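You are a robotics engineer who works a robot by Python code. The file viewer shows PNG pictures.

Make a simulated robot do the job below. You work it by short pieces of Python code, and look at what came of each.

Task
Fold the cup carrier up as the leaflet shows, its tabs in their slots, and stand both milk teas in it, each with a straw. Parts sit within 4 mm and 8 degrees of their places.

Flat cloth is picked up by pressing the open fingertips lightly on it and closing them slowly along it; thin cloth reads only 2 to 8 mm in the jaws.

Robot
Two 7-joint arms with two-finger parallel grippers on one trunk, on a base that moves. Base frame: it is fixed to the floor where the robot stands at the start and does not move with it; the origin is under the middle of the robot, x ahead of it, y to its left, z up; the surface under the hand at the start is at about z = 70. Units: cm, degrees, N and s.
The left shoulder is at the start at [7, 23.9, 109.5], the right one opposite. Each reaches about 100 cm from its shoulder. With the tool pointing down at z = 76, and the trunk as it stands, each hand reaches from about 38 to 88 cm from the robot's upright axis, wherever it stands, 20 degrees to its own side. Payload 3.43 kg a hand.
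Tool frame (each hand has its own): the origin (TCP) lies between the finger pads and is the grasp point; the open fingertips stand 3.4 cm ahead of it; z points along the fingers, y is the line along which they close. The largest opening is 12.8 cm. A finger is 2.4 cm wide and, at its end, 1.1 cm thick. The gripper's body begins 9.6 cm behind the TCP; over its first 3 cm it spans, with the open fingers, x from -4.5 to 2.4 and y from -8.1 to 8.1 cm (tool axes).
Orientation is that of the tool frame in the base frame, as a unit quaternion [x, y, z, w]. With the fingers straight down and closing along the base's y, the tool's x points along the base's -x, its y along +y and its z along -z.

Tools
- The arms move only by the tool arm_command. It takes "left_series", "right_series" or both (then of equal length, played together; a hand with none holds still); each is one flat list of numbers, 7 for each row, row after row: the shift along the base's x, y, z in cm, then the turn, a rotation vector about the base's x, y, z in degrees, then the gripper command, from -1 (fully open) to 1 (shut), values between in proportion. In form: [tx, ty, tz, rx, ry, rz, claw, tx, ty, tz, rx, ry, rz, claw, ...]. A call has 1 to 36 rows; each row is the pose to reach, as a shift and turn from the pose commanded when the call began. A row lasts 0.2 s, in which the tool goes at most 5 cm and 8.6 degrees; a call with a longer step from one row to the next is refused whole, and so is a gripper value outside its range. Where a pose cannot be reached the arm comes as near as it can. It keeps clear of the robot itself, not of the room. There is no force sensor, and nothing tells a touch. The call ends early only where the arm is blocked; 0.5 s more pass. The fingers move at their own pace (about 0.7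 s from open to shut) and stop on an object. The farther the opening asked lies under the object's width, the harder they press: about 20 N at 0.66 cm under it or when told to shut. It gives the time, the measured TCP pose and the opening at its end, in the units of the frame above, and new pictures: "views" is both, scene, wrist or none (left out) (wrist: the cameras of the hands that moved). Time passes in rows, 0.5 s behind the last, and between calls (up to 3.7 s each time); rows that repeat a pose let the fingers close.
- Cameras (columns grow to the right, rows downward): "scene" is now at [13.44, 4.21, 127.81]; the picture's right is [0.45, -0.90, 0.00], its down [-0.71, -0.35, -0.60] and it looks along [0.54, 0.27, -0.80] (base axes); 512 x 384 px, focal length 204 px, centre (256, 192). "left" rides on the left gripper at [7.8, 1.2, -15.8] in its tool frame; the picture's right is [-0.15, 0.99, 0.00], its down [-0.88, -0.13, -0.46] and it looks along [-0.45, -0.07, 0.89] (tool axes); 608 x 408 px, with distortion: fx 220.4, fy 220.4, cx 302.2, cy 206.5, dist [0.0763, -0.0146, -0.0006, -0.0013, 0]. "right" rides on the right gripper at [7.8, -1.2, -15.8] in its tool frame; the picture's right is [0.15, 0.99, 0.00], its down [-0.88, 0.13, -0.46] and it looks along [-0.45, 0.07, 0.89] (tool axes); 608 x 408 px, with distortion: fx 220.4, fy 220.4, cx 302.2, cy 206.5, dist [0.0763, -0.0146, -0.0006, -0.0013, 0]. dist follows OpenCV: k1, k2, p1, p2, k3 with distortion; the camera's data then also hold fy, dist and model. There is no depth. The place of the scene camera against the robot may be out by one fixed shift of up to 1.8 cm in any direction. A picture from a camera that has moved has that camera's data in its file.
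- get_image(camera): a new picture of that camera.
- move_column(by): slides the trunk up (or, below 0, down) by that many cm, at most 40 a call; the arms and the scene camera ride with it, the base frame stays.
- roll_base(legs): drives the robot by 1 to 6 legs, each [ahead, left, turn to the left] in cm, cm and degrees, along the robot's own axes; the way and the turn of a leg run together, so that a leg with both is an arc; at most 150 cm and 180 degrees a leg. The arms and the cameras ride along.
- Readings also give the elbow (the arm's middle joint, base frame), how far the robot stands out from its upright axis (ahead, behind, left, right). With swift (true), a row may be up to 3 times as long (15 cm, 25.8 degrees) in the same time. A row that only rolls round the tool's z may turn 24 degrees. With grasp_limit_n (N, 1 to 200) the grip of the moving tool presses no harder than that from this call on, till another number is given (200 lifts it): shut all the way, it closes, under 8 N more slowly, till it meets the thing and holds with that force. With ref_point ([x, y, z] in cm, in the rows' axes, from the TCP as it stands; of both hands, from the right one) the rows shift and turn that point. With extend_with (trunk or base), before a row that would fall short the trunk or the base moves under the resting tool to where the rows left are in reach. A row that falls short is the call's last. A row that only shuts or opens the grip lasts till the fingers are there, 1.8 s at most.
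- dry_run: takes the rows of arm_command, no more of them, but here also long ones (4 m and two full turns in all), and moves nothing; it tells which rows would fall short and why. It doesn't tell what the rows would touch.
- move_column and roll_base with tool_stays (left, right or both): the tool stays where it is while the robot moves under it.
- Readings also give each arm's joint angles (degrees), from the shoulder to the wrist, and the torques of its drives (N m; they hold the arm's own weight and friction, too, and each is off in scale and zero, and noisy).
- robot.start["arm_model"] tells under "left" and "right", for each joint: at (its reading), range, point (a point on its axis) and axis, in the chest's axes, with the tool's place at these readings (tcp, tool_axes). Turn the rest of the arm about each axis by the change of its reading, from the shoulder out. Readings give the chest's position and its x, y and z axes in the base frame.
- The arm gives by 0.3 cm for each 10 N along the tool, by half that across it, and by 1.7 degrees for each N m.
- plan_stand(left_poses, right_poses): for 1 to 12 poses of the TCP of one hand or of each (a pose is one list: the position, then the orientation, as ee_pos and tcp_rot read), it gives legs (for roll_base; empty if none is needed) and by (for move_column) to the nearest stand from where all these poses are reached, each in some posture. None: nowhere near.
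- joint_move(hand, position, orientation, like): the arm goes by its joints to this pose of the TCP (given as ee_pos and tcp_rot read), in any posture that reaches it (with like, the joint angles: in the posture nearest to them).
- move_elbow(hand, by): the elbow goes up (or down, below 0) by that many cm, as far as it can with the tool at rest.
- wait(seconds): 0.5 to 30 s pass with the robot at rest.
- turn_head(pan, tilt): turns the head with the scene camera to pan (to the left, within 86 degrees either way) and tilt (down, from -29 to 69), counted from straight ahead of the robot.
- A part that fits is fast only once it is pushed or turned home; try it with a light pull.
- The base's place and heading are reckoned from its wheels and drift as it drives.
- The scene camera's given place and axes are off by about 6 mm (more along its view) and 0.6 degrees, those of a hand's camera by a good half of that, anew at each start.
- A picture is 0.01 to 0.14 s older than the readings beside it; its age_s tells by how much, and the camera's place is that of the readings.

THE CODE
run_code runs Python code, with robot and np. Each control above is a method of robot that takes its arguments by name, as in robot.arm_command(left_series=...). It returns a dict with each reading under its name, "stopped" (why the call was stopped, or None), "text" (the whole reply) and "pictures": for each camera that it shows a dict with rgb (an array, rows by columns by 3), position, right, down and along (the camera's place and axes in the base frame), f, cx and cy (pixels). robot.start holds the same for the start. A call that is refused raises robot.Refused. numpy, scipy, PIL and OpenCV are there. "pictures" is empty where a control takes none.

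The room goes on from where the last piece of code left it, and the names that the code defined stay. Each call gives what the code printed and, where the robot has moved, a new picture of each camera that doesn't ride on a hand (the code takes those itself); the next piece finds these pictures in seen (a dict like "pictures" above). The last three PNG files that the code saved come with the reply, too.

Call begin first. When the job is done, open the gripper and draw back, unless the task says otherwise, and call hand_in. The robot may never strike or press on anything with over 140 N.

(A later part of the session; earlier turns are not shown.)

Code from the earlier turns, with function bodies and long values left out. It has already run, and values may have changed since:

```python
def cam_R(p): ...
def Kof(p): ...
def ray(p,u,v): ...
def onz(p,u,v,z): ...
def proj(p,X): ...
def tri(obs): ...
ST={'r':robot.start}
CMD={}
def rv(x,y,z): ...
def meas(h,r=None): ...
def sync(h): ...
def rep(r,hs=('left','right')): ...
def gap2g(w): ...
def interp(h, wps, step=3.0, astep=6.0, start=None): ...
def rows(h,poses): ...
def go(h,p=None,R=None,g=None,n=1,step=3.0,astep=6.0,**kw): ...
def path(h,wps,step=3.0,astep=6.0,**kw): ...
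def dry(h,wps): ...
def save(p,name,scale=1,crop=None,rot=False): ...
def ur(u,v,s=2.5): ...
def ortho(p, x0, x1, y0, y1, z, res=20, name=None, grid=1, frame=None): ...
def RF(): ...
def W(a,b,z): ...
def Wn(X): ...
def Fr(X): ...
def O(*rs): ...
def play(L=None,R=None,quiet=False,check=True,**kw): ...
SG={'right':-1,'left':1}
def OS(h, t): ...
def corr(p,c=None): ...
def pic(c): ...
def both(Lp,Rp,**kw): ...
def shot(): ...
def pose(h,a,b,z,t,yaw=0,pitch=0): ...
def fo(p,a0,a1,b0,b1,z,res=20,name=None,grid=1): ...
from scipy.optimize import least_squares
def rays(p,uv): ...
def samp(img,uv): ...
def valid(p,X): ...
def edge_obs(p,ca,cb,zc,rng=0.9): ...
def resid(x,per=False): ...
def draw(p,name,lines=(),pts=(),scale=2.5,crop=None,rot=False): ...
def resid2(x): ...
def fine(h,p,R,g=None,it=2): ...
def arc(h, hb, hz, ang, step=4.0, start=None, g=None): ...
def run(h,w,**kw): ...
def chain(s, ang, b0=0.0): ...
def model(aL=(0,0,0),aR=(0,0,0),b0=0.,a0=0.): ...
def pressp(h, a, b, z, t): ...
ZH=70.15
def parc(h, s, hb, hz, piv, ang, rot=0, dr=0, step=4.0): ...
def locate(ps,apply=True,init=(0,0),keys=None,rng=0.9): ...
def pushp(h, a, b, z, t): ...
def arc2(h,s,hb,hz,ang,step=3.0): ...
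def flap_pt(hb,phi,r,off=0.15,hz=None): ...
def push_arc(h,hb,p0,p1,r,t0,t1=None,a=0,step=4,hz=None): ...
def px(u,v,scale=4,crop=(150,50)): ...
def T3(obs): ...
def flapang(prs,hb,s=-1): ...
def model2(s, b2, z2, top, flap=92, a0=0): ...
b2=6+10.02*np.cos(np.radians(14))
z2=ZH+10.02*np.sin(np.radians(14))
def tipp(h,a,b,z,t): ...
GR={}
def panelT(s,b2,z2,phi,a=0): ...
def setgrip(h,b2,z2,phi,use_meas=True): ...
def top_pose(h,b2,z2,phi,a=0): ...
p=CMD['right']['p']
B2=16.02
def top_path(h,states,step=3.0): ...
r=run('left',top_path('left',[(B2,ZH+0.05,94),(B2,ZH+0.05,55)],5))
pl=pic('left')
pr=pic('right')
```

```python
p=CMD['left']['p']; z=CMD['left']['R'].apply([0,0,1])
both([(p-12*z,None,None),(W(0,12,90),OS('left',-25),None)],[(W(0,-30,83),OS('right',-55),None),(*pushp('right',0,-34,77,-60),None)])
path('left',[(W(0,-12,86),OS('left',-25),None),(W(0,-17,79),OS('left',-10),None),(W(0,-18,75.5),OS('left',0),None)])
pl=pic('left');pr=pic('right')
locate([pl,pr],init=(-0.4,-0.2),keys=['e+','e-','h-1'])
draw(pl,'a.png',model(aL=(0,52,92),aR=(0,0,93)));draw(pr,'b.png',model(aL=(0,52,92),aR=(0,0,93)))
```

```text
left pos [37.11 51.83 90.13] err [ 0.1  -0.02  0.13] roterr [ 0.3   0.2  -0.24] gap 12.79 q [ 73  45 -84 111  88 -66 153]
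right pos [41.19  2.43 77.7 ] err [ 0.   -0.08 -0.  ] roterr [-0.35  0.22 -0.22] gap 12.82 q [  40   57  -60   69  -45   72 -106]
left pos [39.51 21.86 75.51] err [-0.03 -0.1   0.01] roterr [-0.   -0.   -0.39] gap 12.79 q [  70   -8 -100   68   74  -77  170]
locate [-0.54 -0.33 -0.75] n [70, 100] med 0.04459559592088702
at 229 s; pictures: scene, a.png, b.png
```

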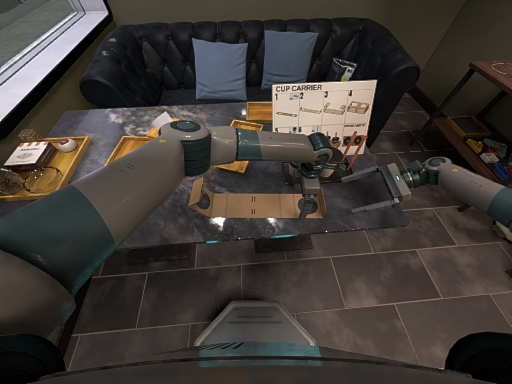

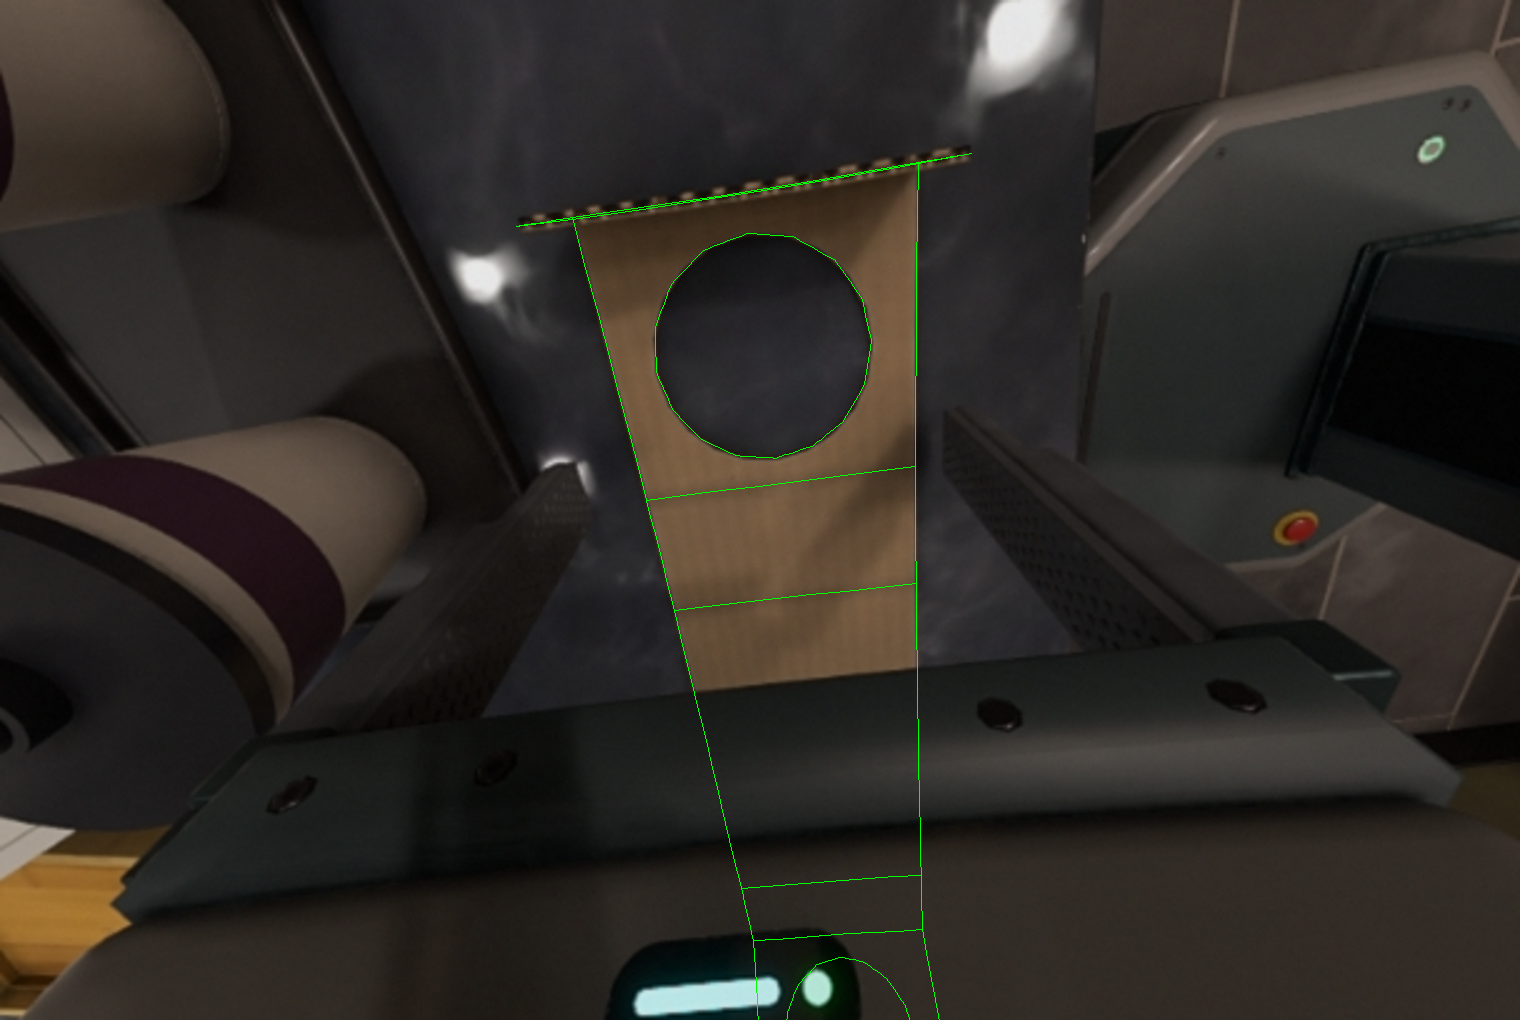

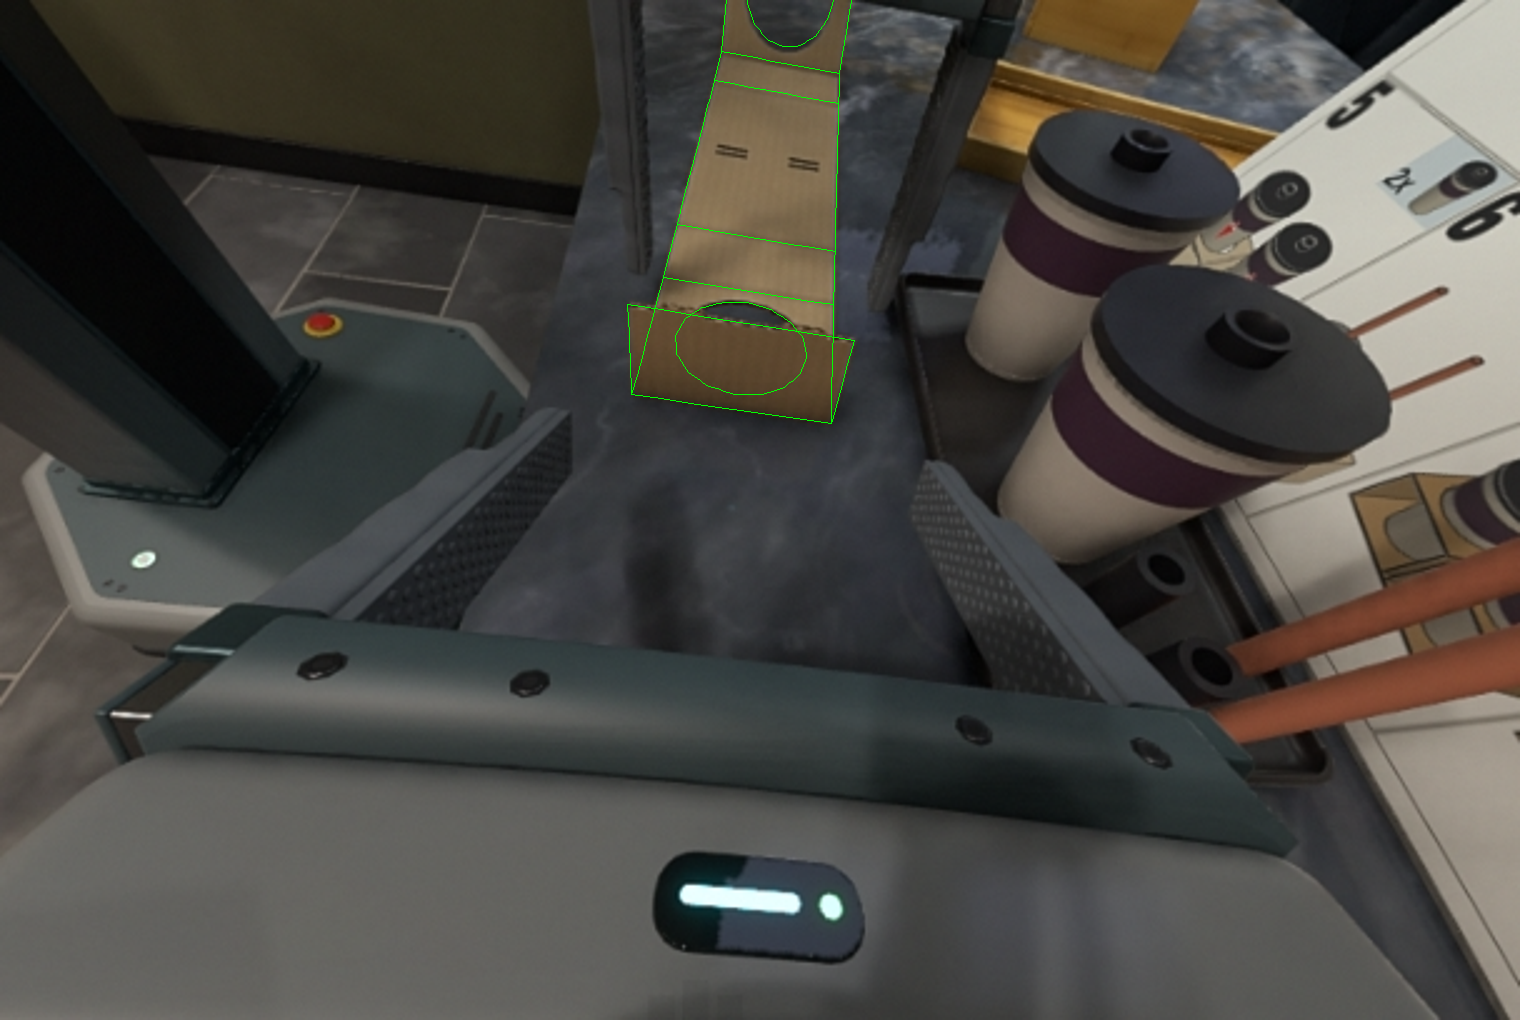

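```python
fine('left',W(0,-18,74.2),OS('left',0),it=1)
sync('left')
go('left',W(0,-18,73.42),OS('left',0),n=3)
go('left',g=gap2g(11.4),n=3)
go('left',g=gap2g(10.0),n=6,grasp_limit_n=12)
r=run('left',arc2('left',-1,6,ZH,14,1.5))
pl=pic('left');pr=pic('right')
draw(pl,'a.png',model2(-1,b2,z2,14));draw(pr,'b.png',model2(-1,b2,z2,14))
```

```text
left pos [38.86 21.61 74.12] err [ 0.07  0.05 -0.08] roterr [ 0.15  0.33 -0.12] gap 12.79 q [  69   -9 -100   67   73  -76  170]
left pos [38.74 21.66 73.31] err [-0.05  0.1  -0.11] roterr [ 0.25 -0.07 -0.12] gap 12.78 q [  68   -9 -101   67   72  -76  170]
left pos [38.7  21.62 73.32] err [-0.09  0.06 -0.1 ] roterr [-0.15 -0.33 -0.05] gap 11.38 q [  68   -9 -100   67   72  -76  170]
left pos [38.7  21.65 73.31] err [-0.09  0.09 -0.11] roterr [ 0.01 -0.16 -0.21] gap 10.73 q [  68   -9 -100   67   72  -76  170]
left pos [38.65 22.73 76.22] err [-0.06  0.02 -0.01] roterr [ 0.26 -0.03  0.24] gap 10.73 q [ 69   2 -96  81  72 -66 171]
at 237 s; pictures: scene, a.png, b.png
```

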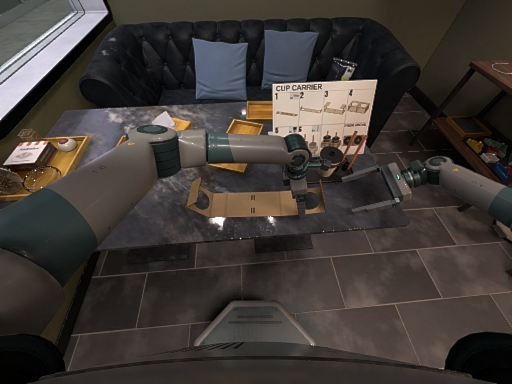

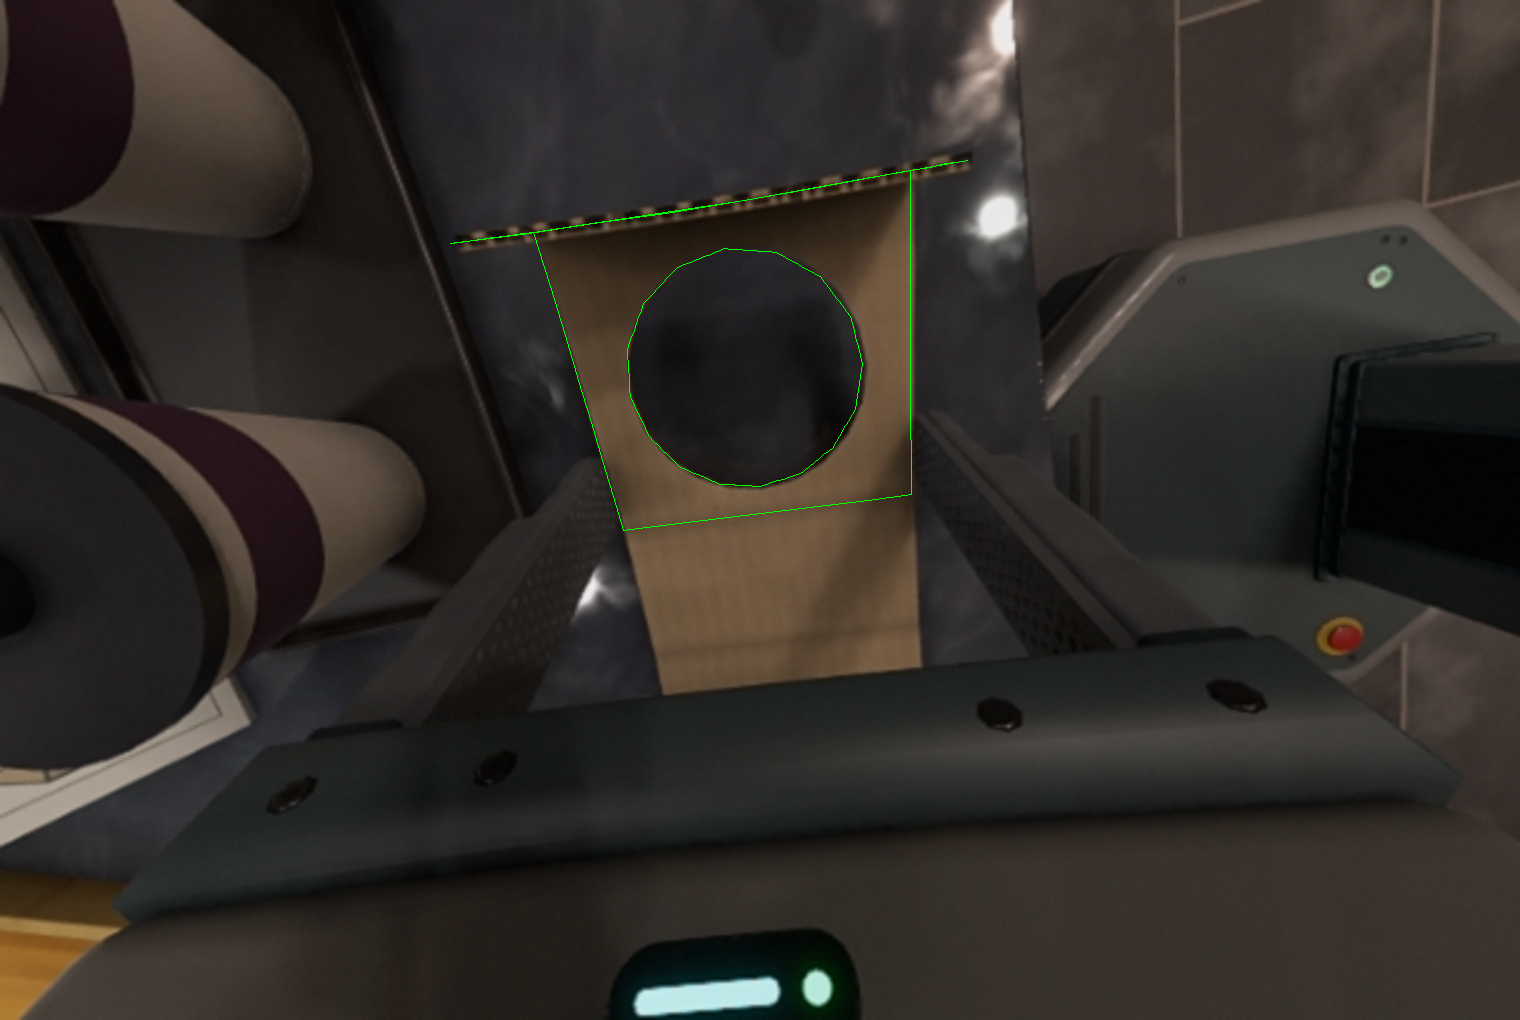

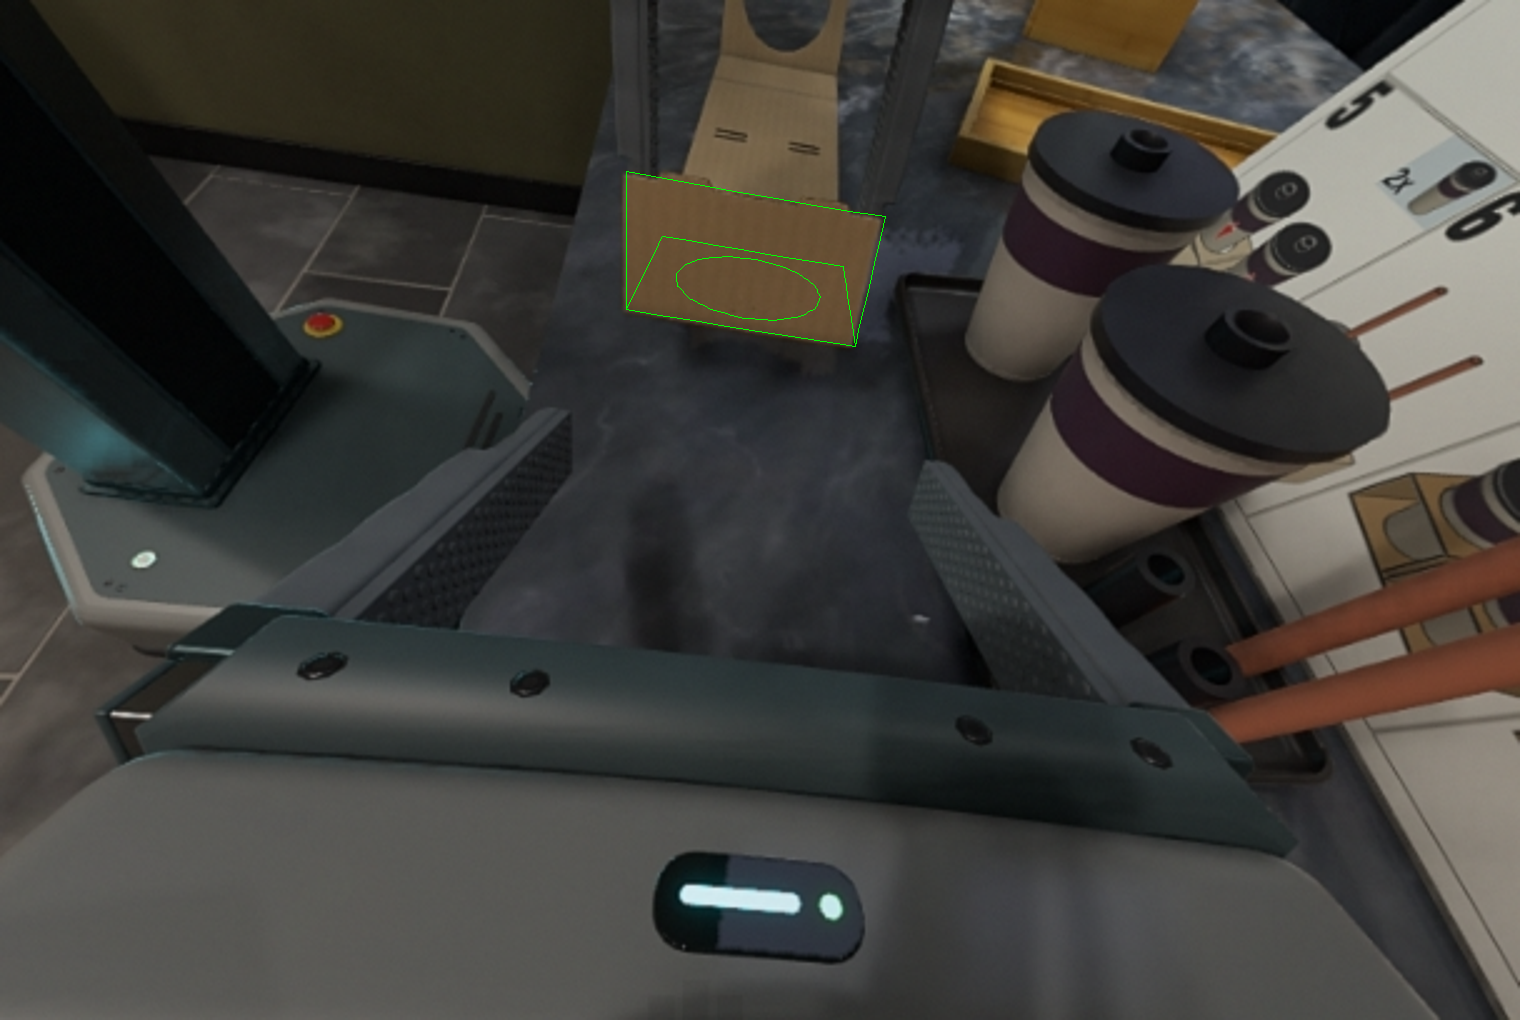

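```python
path('right',[(*tipp('right',0,-27,75.5,-60),None),(*tipp('right',0,-21.2,72.9,-60),None)],step=1.5)
fine('right',*tipp('right',0,-21.1,72.85,-60),it=1)
go('right',g=gap2g(11.3),n=3)
r=go('right',g=gap2g(9.9),n=6,grasp_limit_n=20)
assert r['right_finger_gap']>10.5
sync('right'); setgrip('right',b2,z2,14)
go('left',g=-1,n=3)
p=CMD['left']['p']
path('left',[(p+[0,0,3]+RF().apply([0,2,0]),None,None),(W(0,-5,85),OS('left',-30),None),(W(0,6,86),OS('left',-48),None)])
r=run('right',top_path('right',[(b2,z2,14),(B2,ZH+0.3,32),(B2,ZH+0.05,40),(B2,ZH+0.05,60)])); print(r['right_joint torques'])
pl=pic('left')
draw(pl,'a.png',model(aL=(0,52,92),aR=(0,60,93)))
```

```text
right pos [39.13 15.38 74.59] err [-0.1  -0.06 -0.01] roterr [0.37 0.35 0.02] gap 12.82 q [ 38  52 -64  81 -51  56 -96]
right pos [39.11 15.53 74.56] err [-0.12 -0.01  0.01] roterr [-0.08 -0.14  0.03] gap 12.82 q [ 38  52 -64  82 -51  55 -96]
right pos [39.16 15.51 74.61] err [-0.07 -0.03  0.06] roterr [-0.52  0.05  0.16] gap 11.3 q [ 38  52 -64  82 -52  55 -96]
right pos [39.19 15.52 74.48] err [-0.04 -0.02 -0.07] roterr [-0.37 -0.22 -0.01] gap 10.74 q [ 38  52 -64  82 -52  55 -96]
left pos [38.65 22.7  76.2 ] err [-0.06 -0.01 -0.03] roterr [-0.06 -0.35  0.36] gap 12.77 q [ 68   2 -96  81  71 -66 172]
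left pos [36.89 45.39 85.92] err [-0.19 -0.11 -0.08] roterr [ 0.07 -0.31  0.39] gap 12.77 q [ 59  45 -79 106  96 -46 137]
right pos [38.94 19.21 77.53] err [0.01 0.08 0.01] roterr [ 0.12  0.06 -0.08] gap 10.74 q [  65   46  -90  106 -105   66  -30]
[23.18, 2.92, 11.4, 1.16, 0.07, -0.33, -0.35]
at 252 s; pictures: scene, a.png
```

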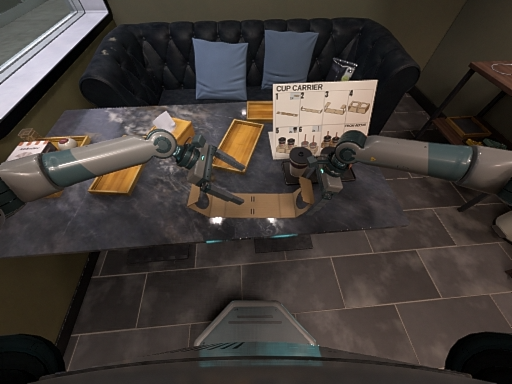

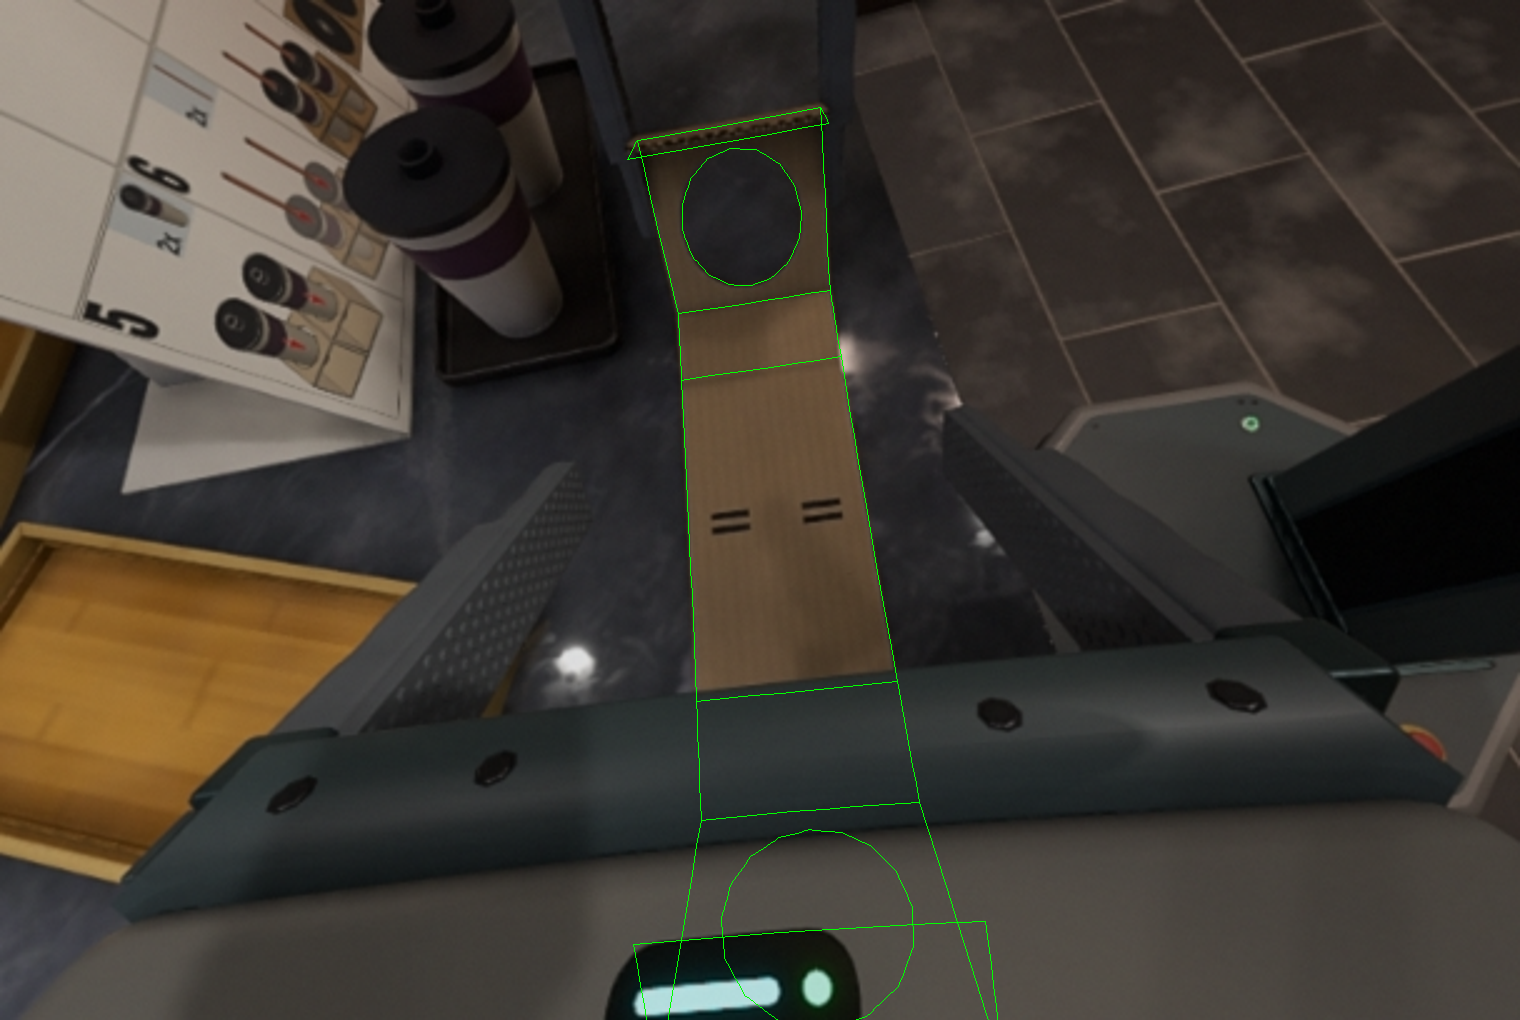

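```python
def on_top(b2_,z2_,phi,r,d):
    ph=np.radians(phi); return b2_+r*np.cos(ph)-d*np.sin(ph), z2_+r*np.sin(ph)+d*np.cos(ph)
gb,gz=on_top(B2,ZH,52,4.2,1.2)
path('left',[(W(0,26,88),OS('left',-50),None),(*tipp('left',0,gb+9,gz+5.5,-70),None)])
pl=pic('left')
locate([pl],apply=False,keys=['e+','e-'])
draw(pl,'a.png',model(aL=(0,52,92),aR=(0,60,93)))
go('left',*tipp('left',0,gb,gz,-70),step=1.5)
fine('left',*tipp('left',0,gb,gz,-70),it=1)
pl=pic('left')
draw(pl,'b.png',model(aL=(0,52,92),aR=(0,60,93)))
```

```text
left pos [35.31 69.2  80.73] err [-0.06 -0.1  -0.13] roterr [-0.17 -0.03  0.67] gap 12.77 q [ 38  56 -60  75 144 -69  73]
locate [  0.12 -17.27  -0.09] n [36] med 0.05489580669819727
left pos [36.   60.24 75.36] err [-0.02 -0.08 -0.  ] roterr [-0.23 -0.06  0.49] gap 12.77 q [ 36  48 -63  76 140 -60  73]
left pos [36.03 60.28 75.39] err [ 0.01 -0.04  0.03] roterr [ 0.1   0.09 -0.3 ] gap 12.77 q [ 37  48 -64  75 140 -60  74]
at 259 s; pictures: scene, a.png, b.png
```

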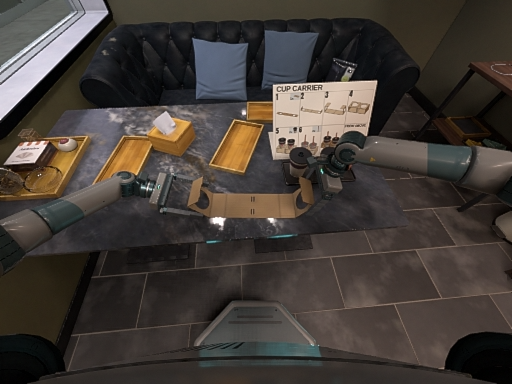

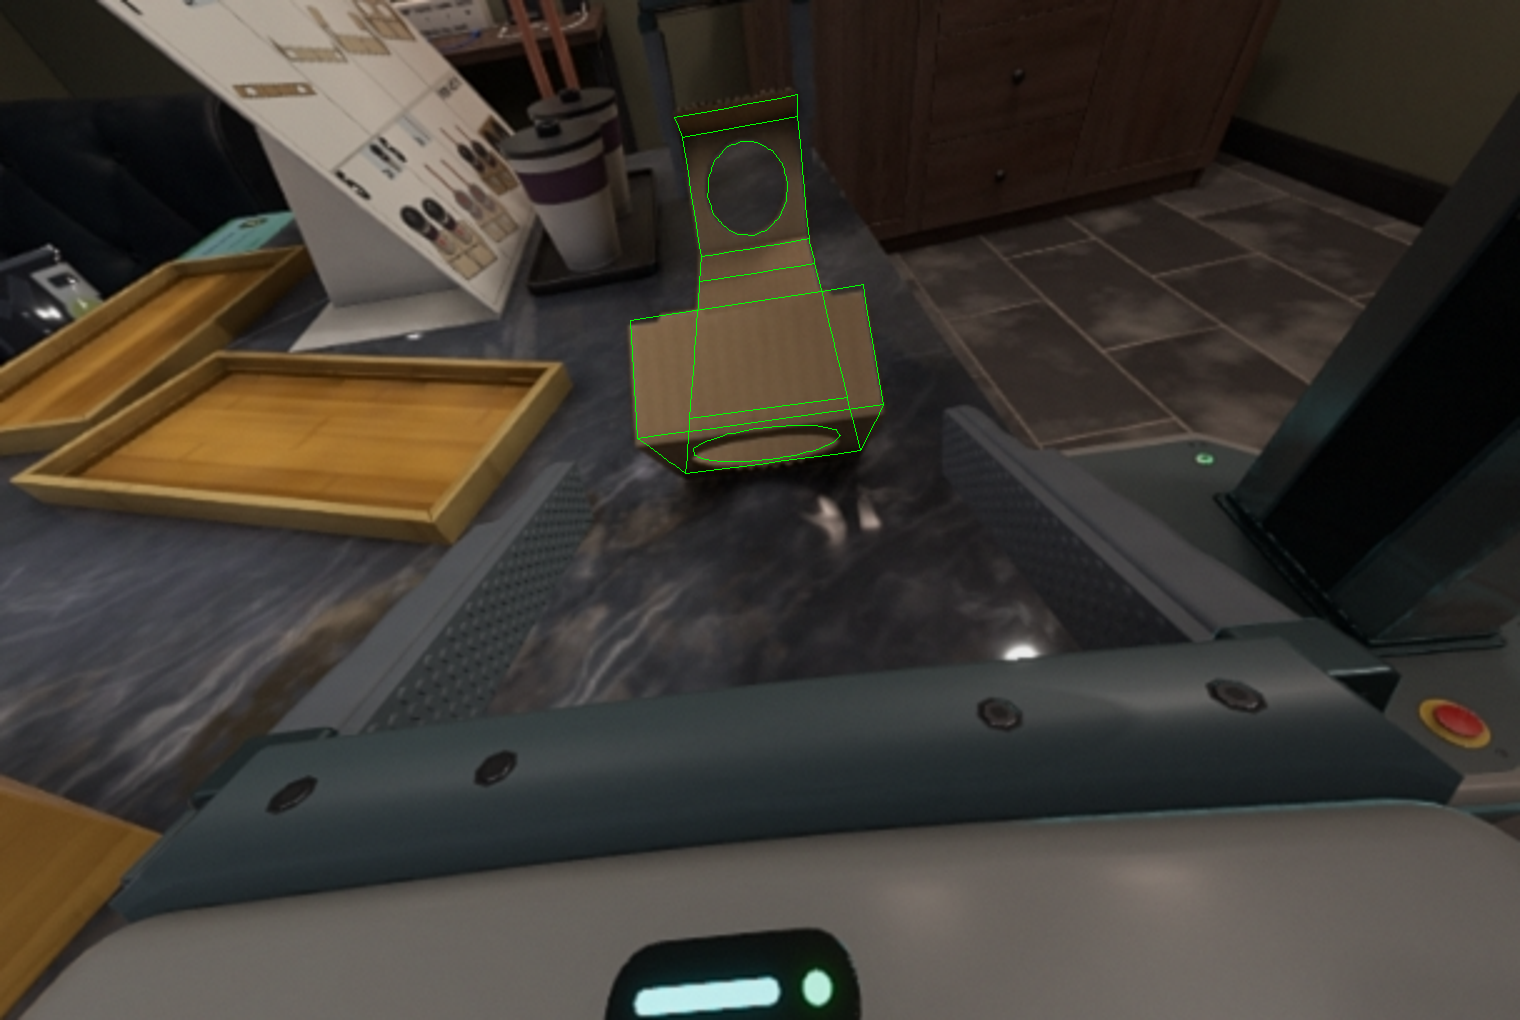

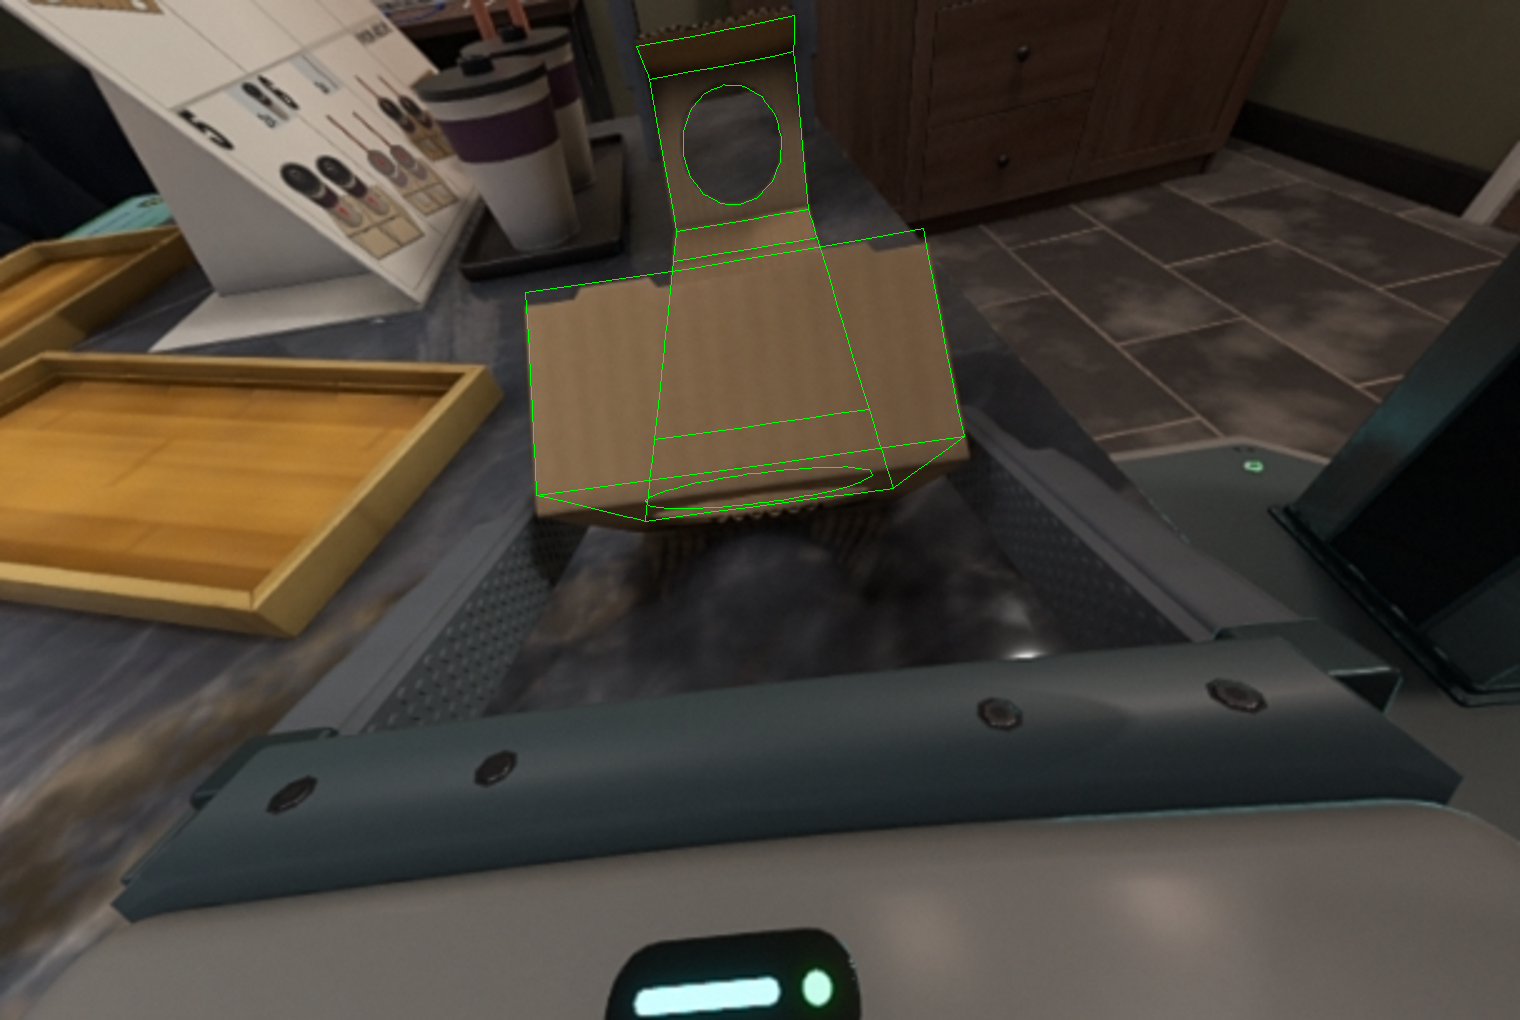

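```python
def cpt(s,ang,j,e,b0=0,a0=0):
    P=chain(s,ang,b0); return W(a0+e*[5.42,5.42,5.42,5.22][j],*P[j])
def fitang(s,obs,ang0,free,b0=0,a0=0):
    # obs: (picture,joint,edge sign,(u,v)); free: subset of 0,1,2,'b','a'
    def un(x):
        ang=list(ang0);bb=b0;aa=a0
        for k,v in zip(free,x):
            if k=='b':bb=v
            elif k=='a':aa=v
            else: ang[k]=v
        return ang,bb,aa
    def f(x):
        ang,bb,aa=un(x); return np.concatenate([proj(p,cpt(s,ang,j,e,bb,aa))[0]-uv for p,j,e,uv in obs])
    so=least_squares(f,[b0 if k=='b' else a0 if k=='a' else ang0[k] for k in free]); print('fit',un(so.x),'res',so.fun); return un(so.x)
q=lambda u,v:px(u,v,2.5,(0,0))
ang,bb,aa=fitang(1,[(pl,2,1,q(537,511)),(pl,2,-1,q(968,451)),(pl,3,1,q(526,306)),(pl,3,-1,q(926,242))],(0,52,92),[1,2,'a'])
go('left',g=gap2g(11.3),n=3)
r=go('left',g=gap2g(9.9),n=6,grasp_limit_n=20)
assert r['left_finger_gap']>10.5
sync('left'); setgrip('left',B2,ZH,ang[1])
L=top_path('left',[(B2,ZH,ang[1]),(B2,ZH+0.05,60),(B2,ZH+0.05,91)],3);R=top_path('right',[(B2,ZH+0.05,60),(B2,ZH+0.05,94)],2.4)
r=play(L=L,R=R); robot.wait(seconds=1)
pl=pic('left');pr=pic('right')
draw(pl,'a.png',model(aL=(0,91,ang[2]),aR=(0,94,93)));draw(pr,'b.png',model(aL=(0,91,ang[2]),aR=(0,94,93)))
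```

```text
fit ([0, np.float64(49.7711003236371), np.float64(93.47848657575986)], 0, np.float64(-0.00306237938186369)) res [ 0.54 -0.37 -0.6   0.46  0.12 -0.05  0.01 -0.06]
left pos [36.03 60.45 75.28] err [ 0.01  0.13 -0.08] roterr [ 0.34  0.21 -0.28] gap 11.26 q [ 37  48 -64  75 140 -61  74]
left pos [36.01 60.47 75.28] err [-0.01  0.15 -0.08] roterr [ 0.1   0.18 -0.17] gap 10.72 q [ 37  48 -64  75 140 -61  74]
left pos [36.37 55.76 77.4 ] err [ 0.03 -0.11  0.06] roterr [ 0.32  0.1  -0.16] gap 10.72 q [ 66  48 -93 102  88 -51 138]
right pos [38.7  23.92 78.81] err [ 0.11 -0.05  0.07] roterr [-0.32 -0.18  0.03] gap 10.73 q [  73   23 -100  100 -112   97  -10]
at 266 s; pictures: scene, a.png, b.png
```

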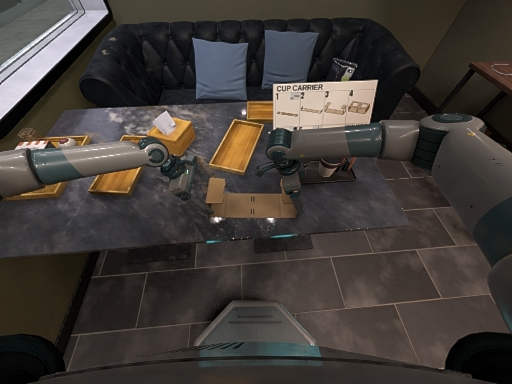

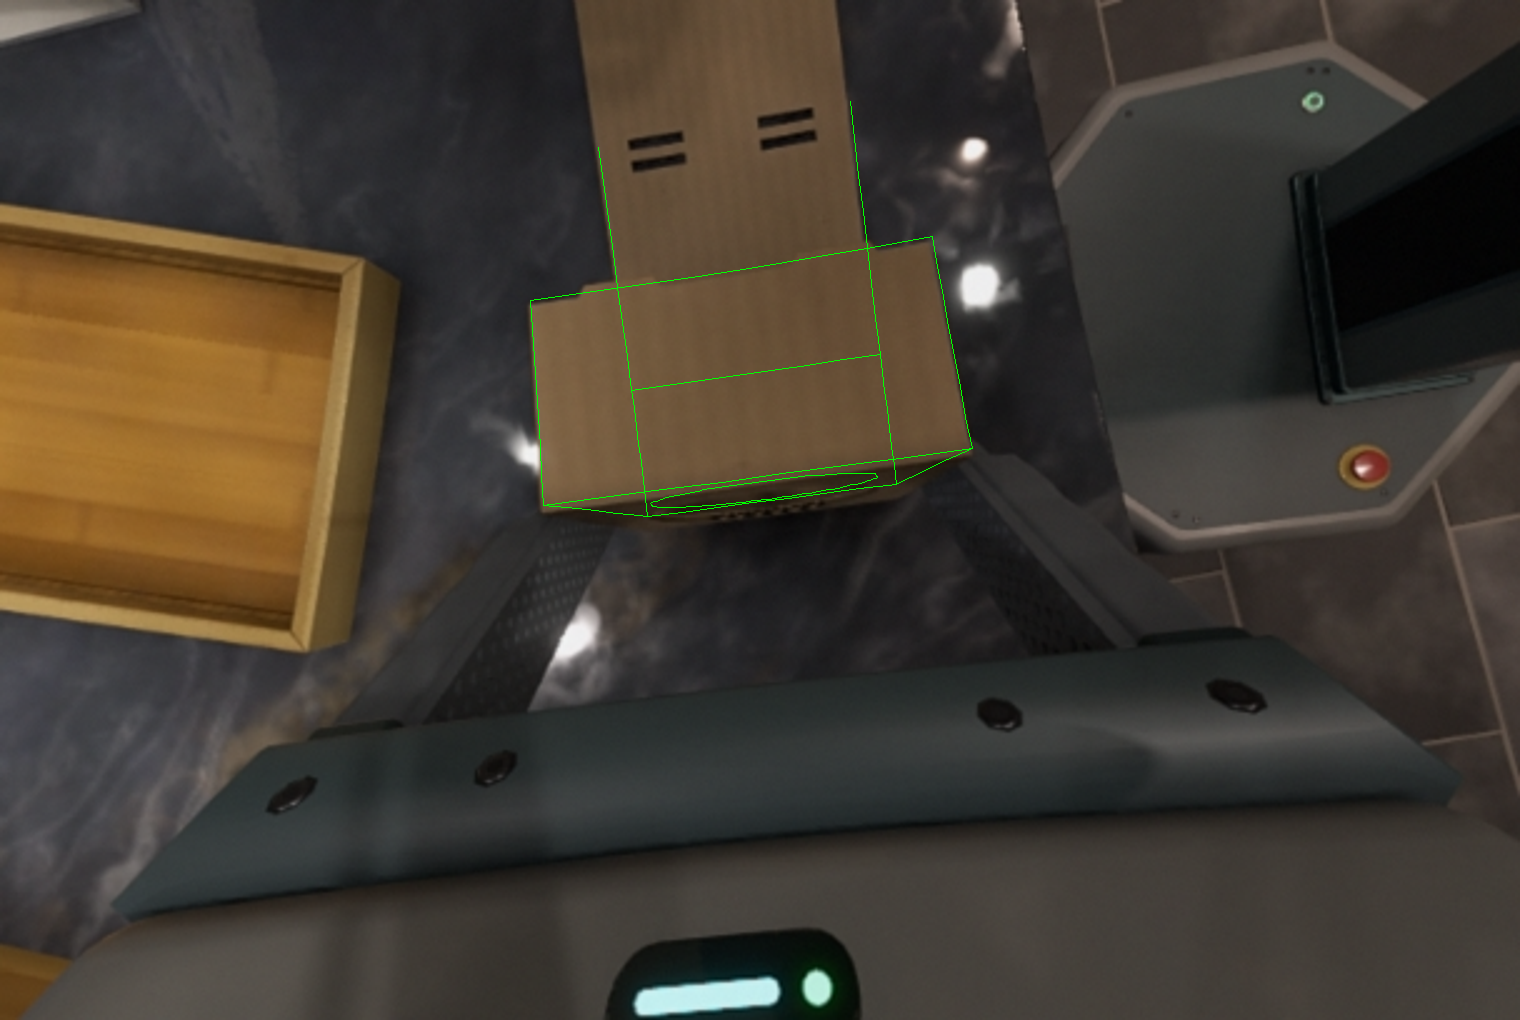

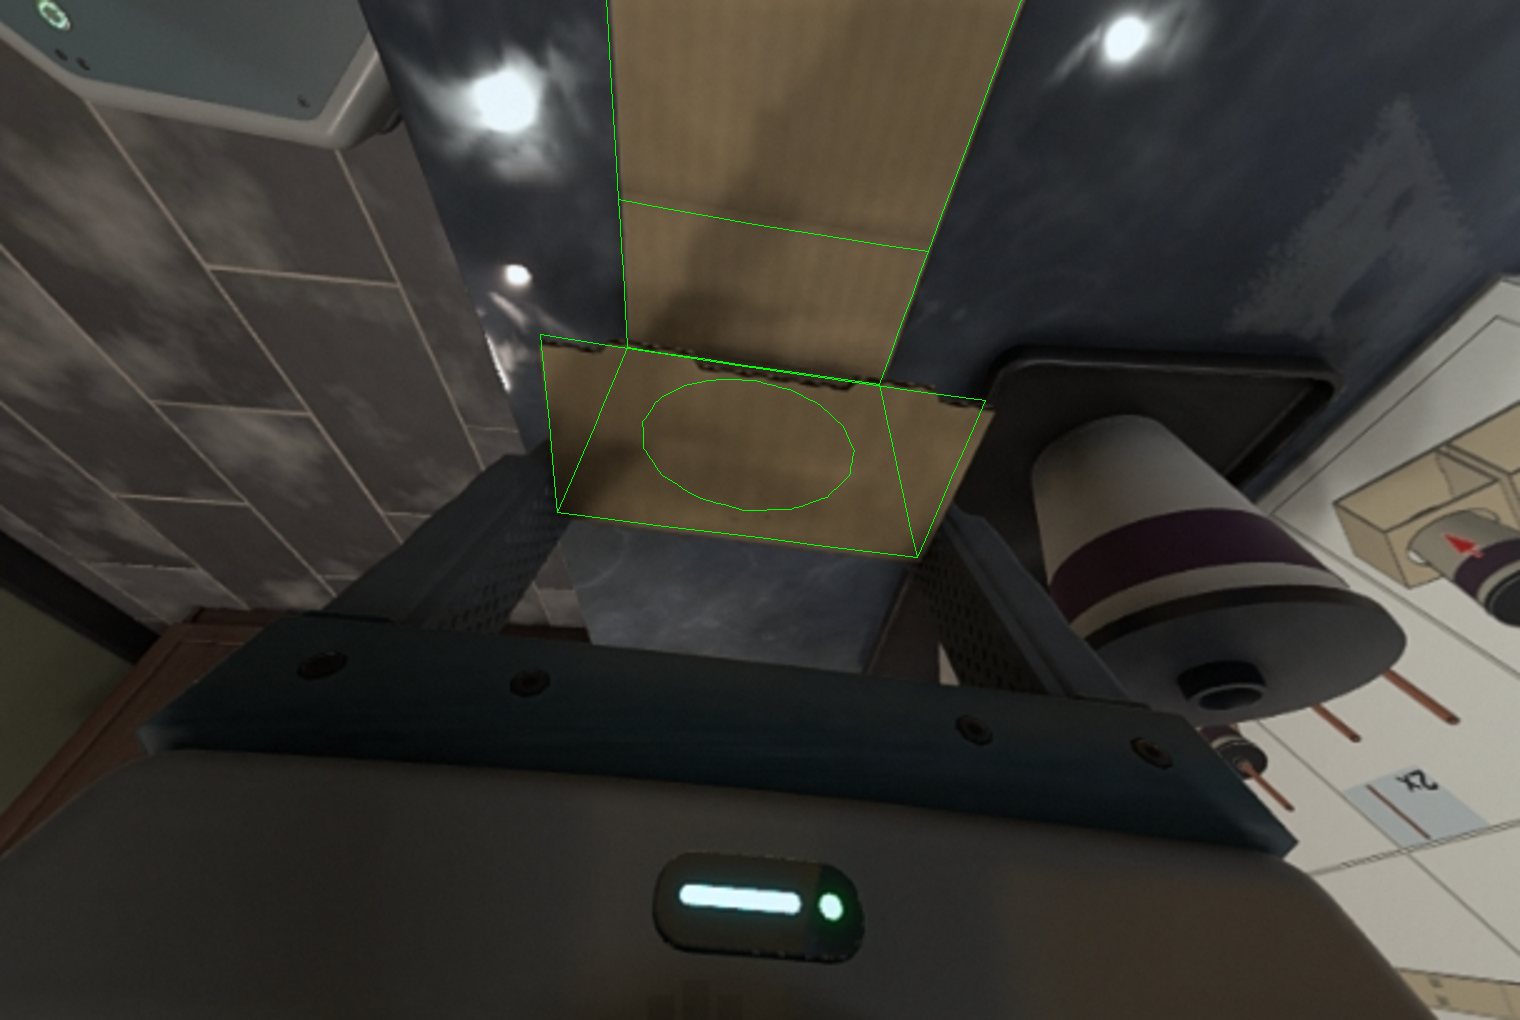

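```python
L=top_path('left',[(B2,ZH+0.05,91),(B2,ZH+0.05,51)],5);R=top_path('right',[(B2,ZH+0.05,94),(B2,ZH+0.05,51)],5)
r=play(L=L,R=R)
go('right',g=-1,n=4)
p=CMD['right']['p']; z=CMD['right']['R'].apply([0,0,1])
go('right',p-12*z)
def OH(h,pitch,t=0): return RF()*rv(0,-pitch,0)*RF().inv()*OS(h,t)
def holdp(h,a,b,z,pitch,t=0,gap=0.4):
    # TCP such that the lowest fingertip corner is at (a,b,z) (b of the finger's middle if t=0)
    R=OH(h,pitch,t); cs=[R.apply([sx*(1.15 if abs(t)>1 else 0),sy*(gap/2+1.1),3.4]) for sx in(1,-1) for sy in(1,-1)]
    e=min(cs,key=lambda v:v[2]); return W(a,b,z)-e,R
for pitch,t in ((45,0),(45,-15),(35,-10),(55,-15)):
    print(pitch,t); dry('right',[(W(-3,-8,88),OS('right',-10),None),(*holdp('right',-4,-7,78,pitch,t),None),(*holdp('right',-4,-7,70,pitch,t),None)])
```

```text
left pos [36.05 59.87 75.58] err [ 0.03 -0.49  0.14] roterr [-0.29  0.08 -0.09] gap 10.72 q [ 38  49 -66  76 140 -59  75]
right pos [38.82 18.16 76.65] err [-0.19  0.12 -0.09] roterr [0.32 0.05 0.15] gap 10.74 q [ 61  50 -86 103 -98  58 -41]
right pos [38.98 18.16 76.64] err [-0.03  0.12 -0.1 ] roterr [ 0.08 -0.34 -0.01] gap 12.77 q [ 61  50 -86 103 -99  58 -40]
right pos [39.13 13.45 87.71] err [-0.19  0.01 -0.11] roterr [ 0.08 -0.34 -0.01] gap 12.77 q [ 69  58 -82 110 -89  66 -42]
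45 0
every row is in reach
45 -15
right hand would fall short: row 2, 3 (row 2: joint 5 at its end (1 is at the shoulder); short by 1.3 cm and 8.0 degrees; another posture of the arm reaches the last pose; with extend_with the robot looks for a place from which the rows are in reach)
35 -10
right hand would fall short: row 3 (row 3: joint 5 at its end (1 is at the shoulder); short by 2.3 cm and 0.0 degrees; another posture of the arm reaches the last pose; with extend_with the robot looks for a place from which the rows are in reach)
55 -15
right hand would fall short: row 2, 3 (row 2: joint 5 at its end (1 is at the shoulder); short by 2.4 cm and 17.0 degrees; another posture of the arm reaches the last pose; with extend_with the robot looks for a place from which the rows are in reach)
at 271 s; pictures: scene
```

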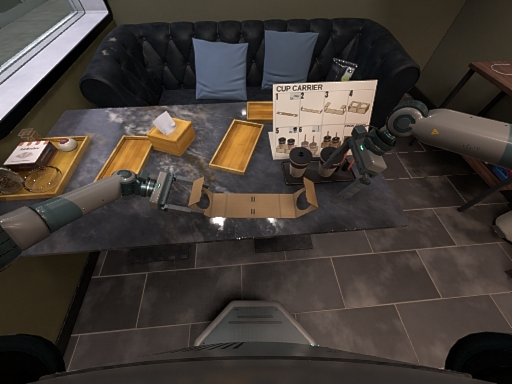

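```python
path('right',[(W(-2,-10,90),OS('right',-10),gap2g(0.5)),(*holdp('right',-3.5,-7,80,40),None),(*holdp('right',-3.5,-7,73,42),None)])
fine('right',*holdp('right',-3.5,-7,72,42),it=1); print(ST['r']['right_elbow'])
pl=pic('left');pr=pic('right')
draw(pr,'b.png',model(aL=(0,51,93),aR=(0,50,93)),rot=False)
```

```text
right pos [33.28 32.23 76.28] err [ 0.07  0.04 -0.12] roterr [ 0.06 -0.13 -0.17] gap 0.58 q [  74   17 -126  123 -164   91   36]
right pos [33.16 32.19 75.23] err [-0.05 -0.   -0.17] roterr [ 0.06 -0.13 -0.17] gap 0.58 q [  74   16 -128  122 -164   90   39]
[32.33, 5.33, 108.87]
at 277 s; pictures: scene, b.png
```

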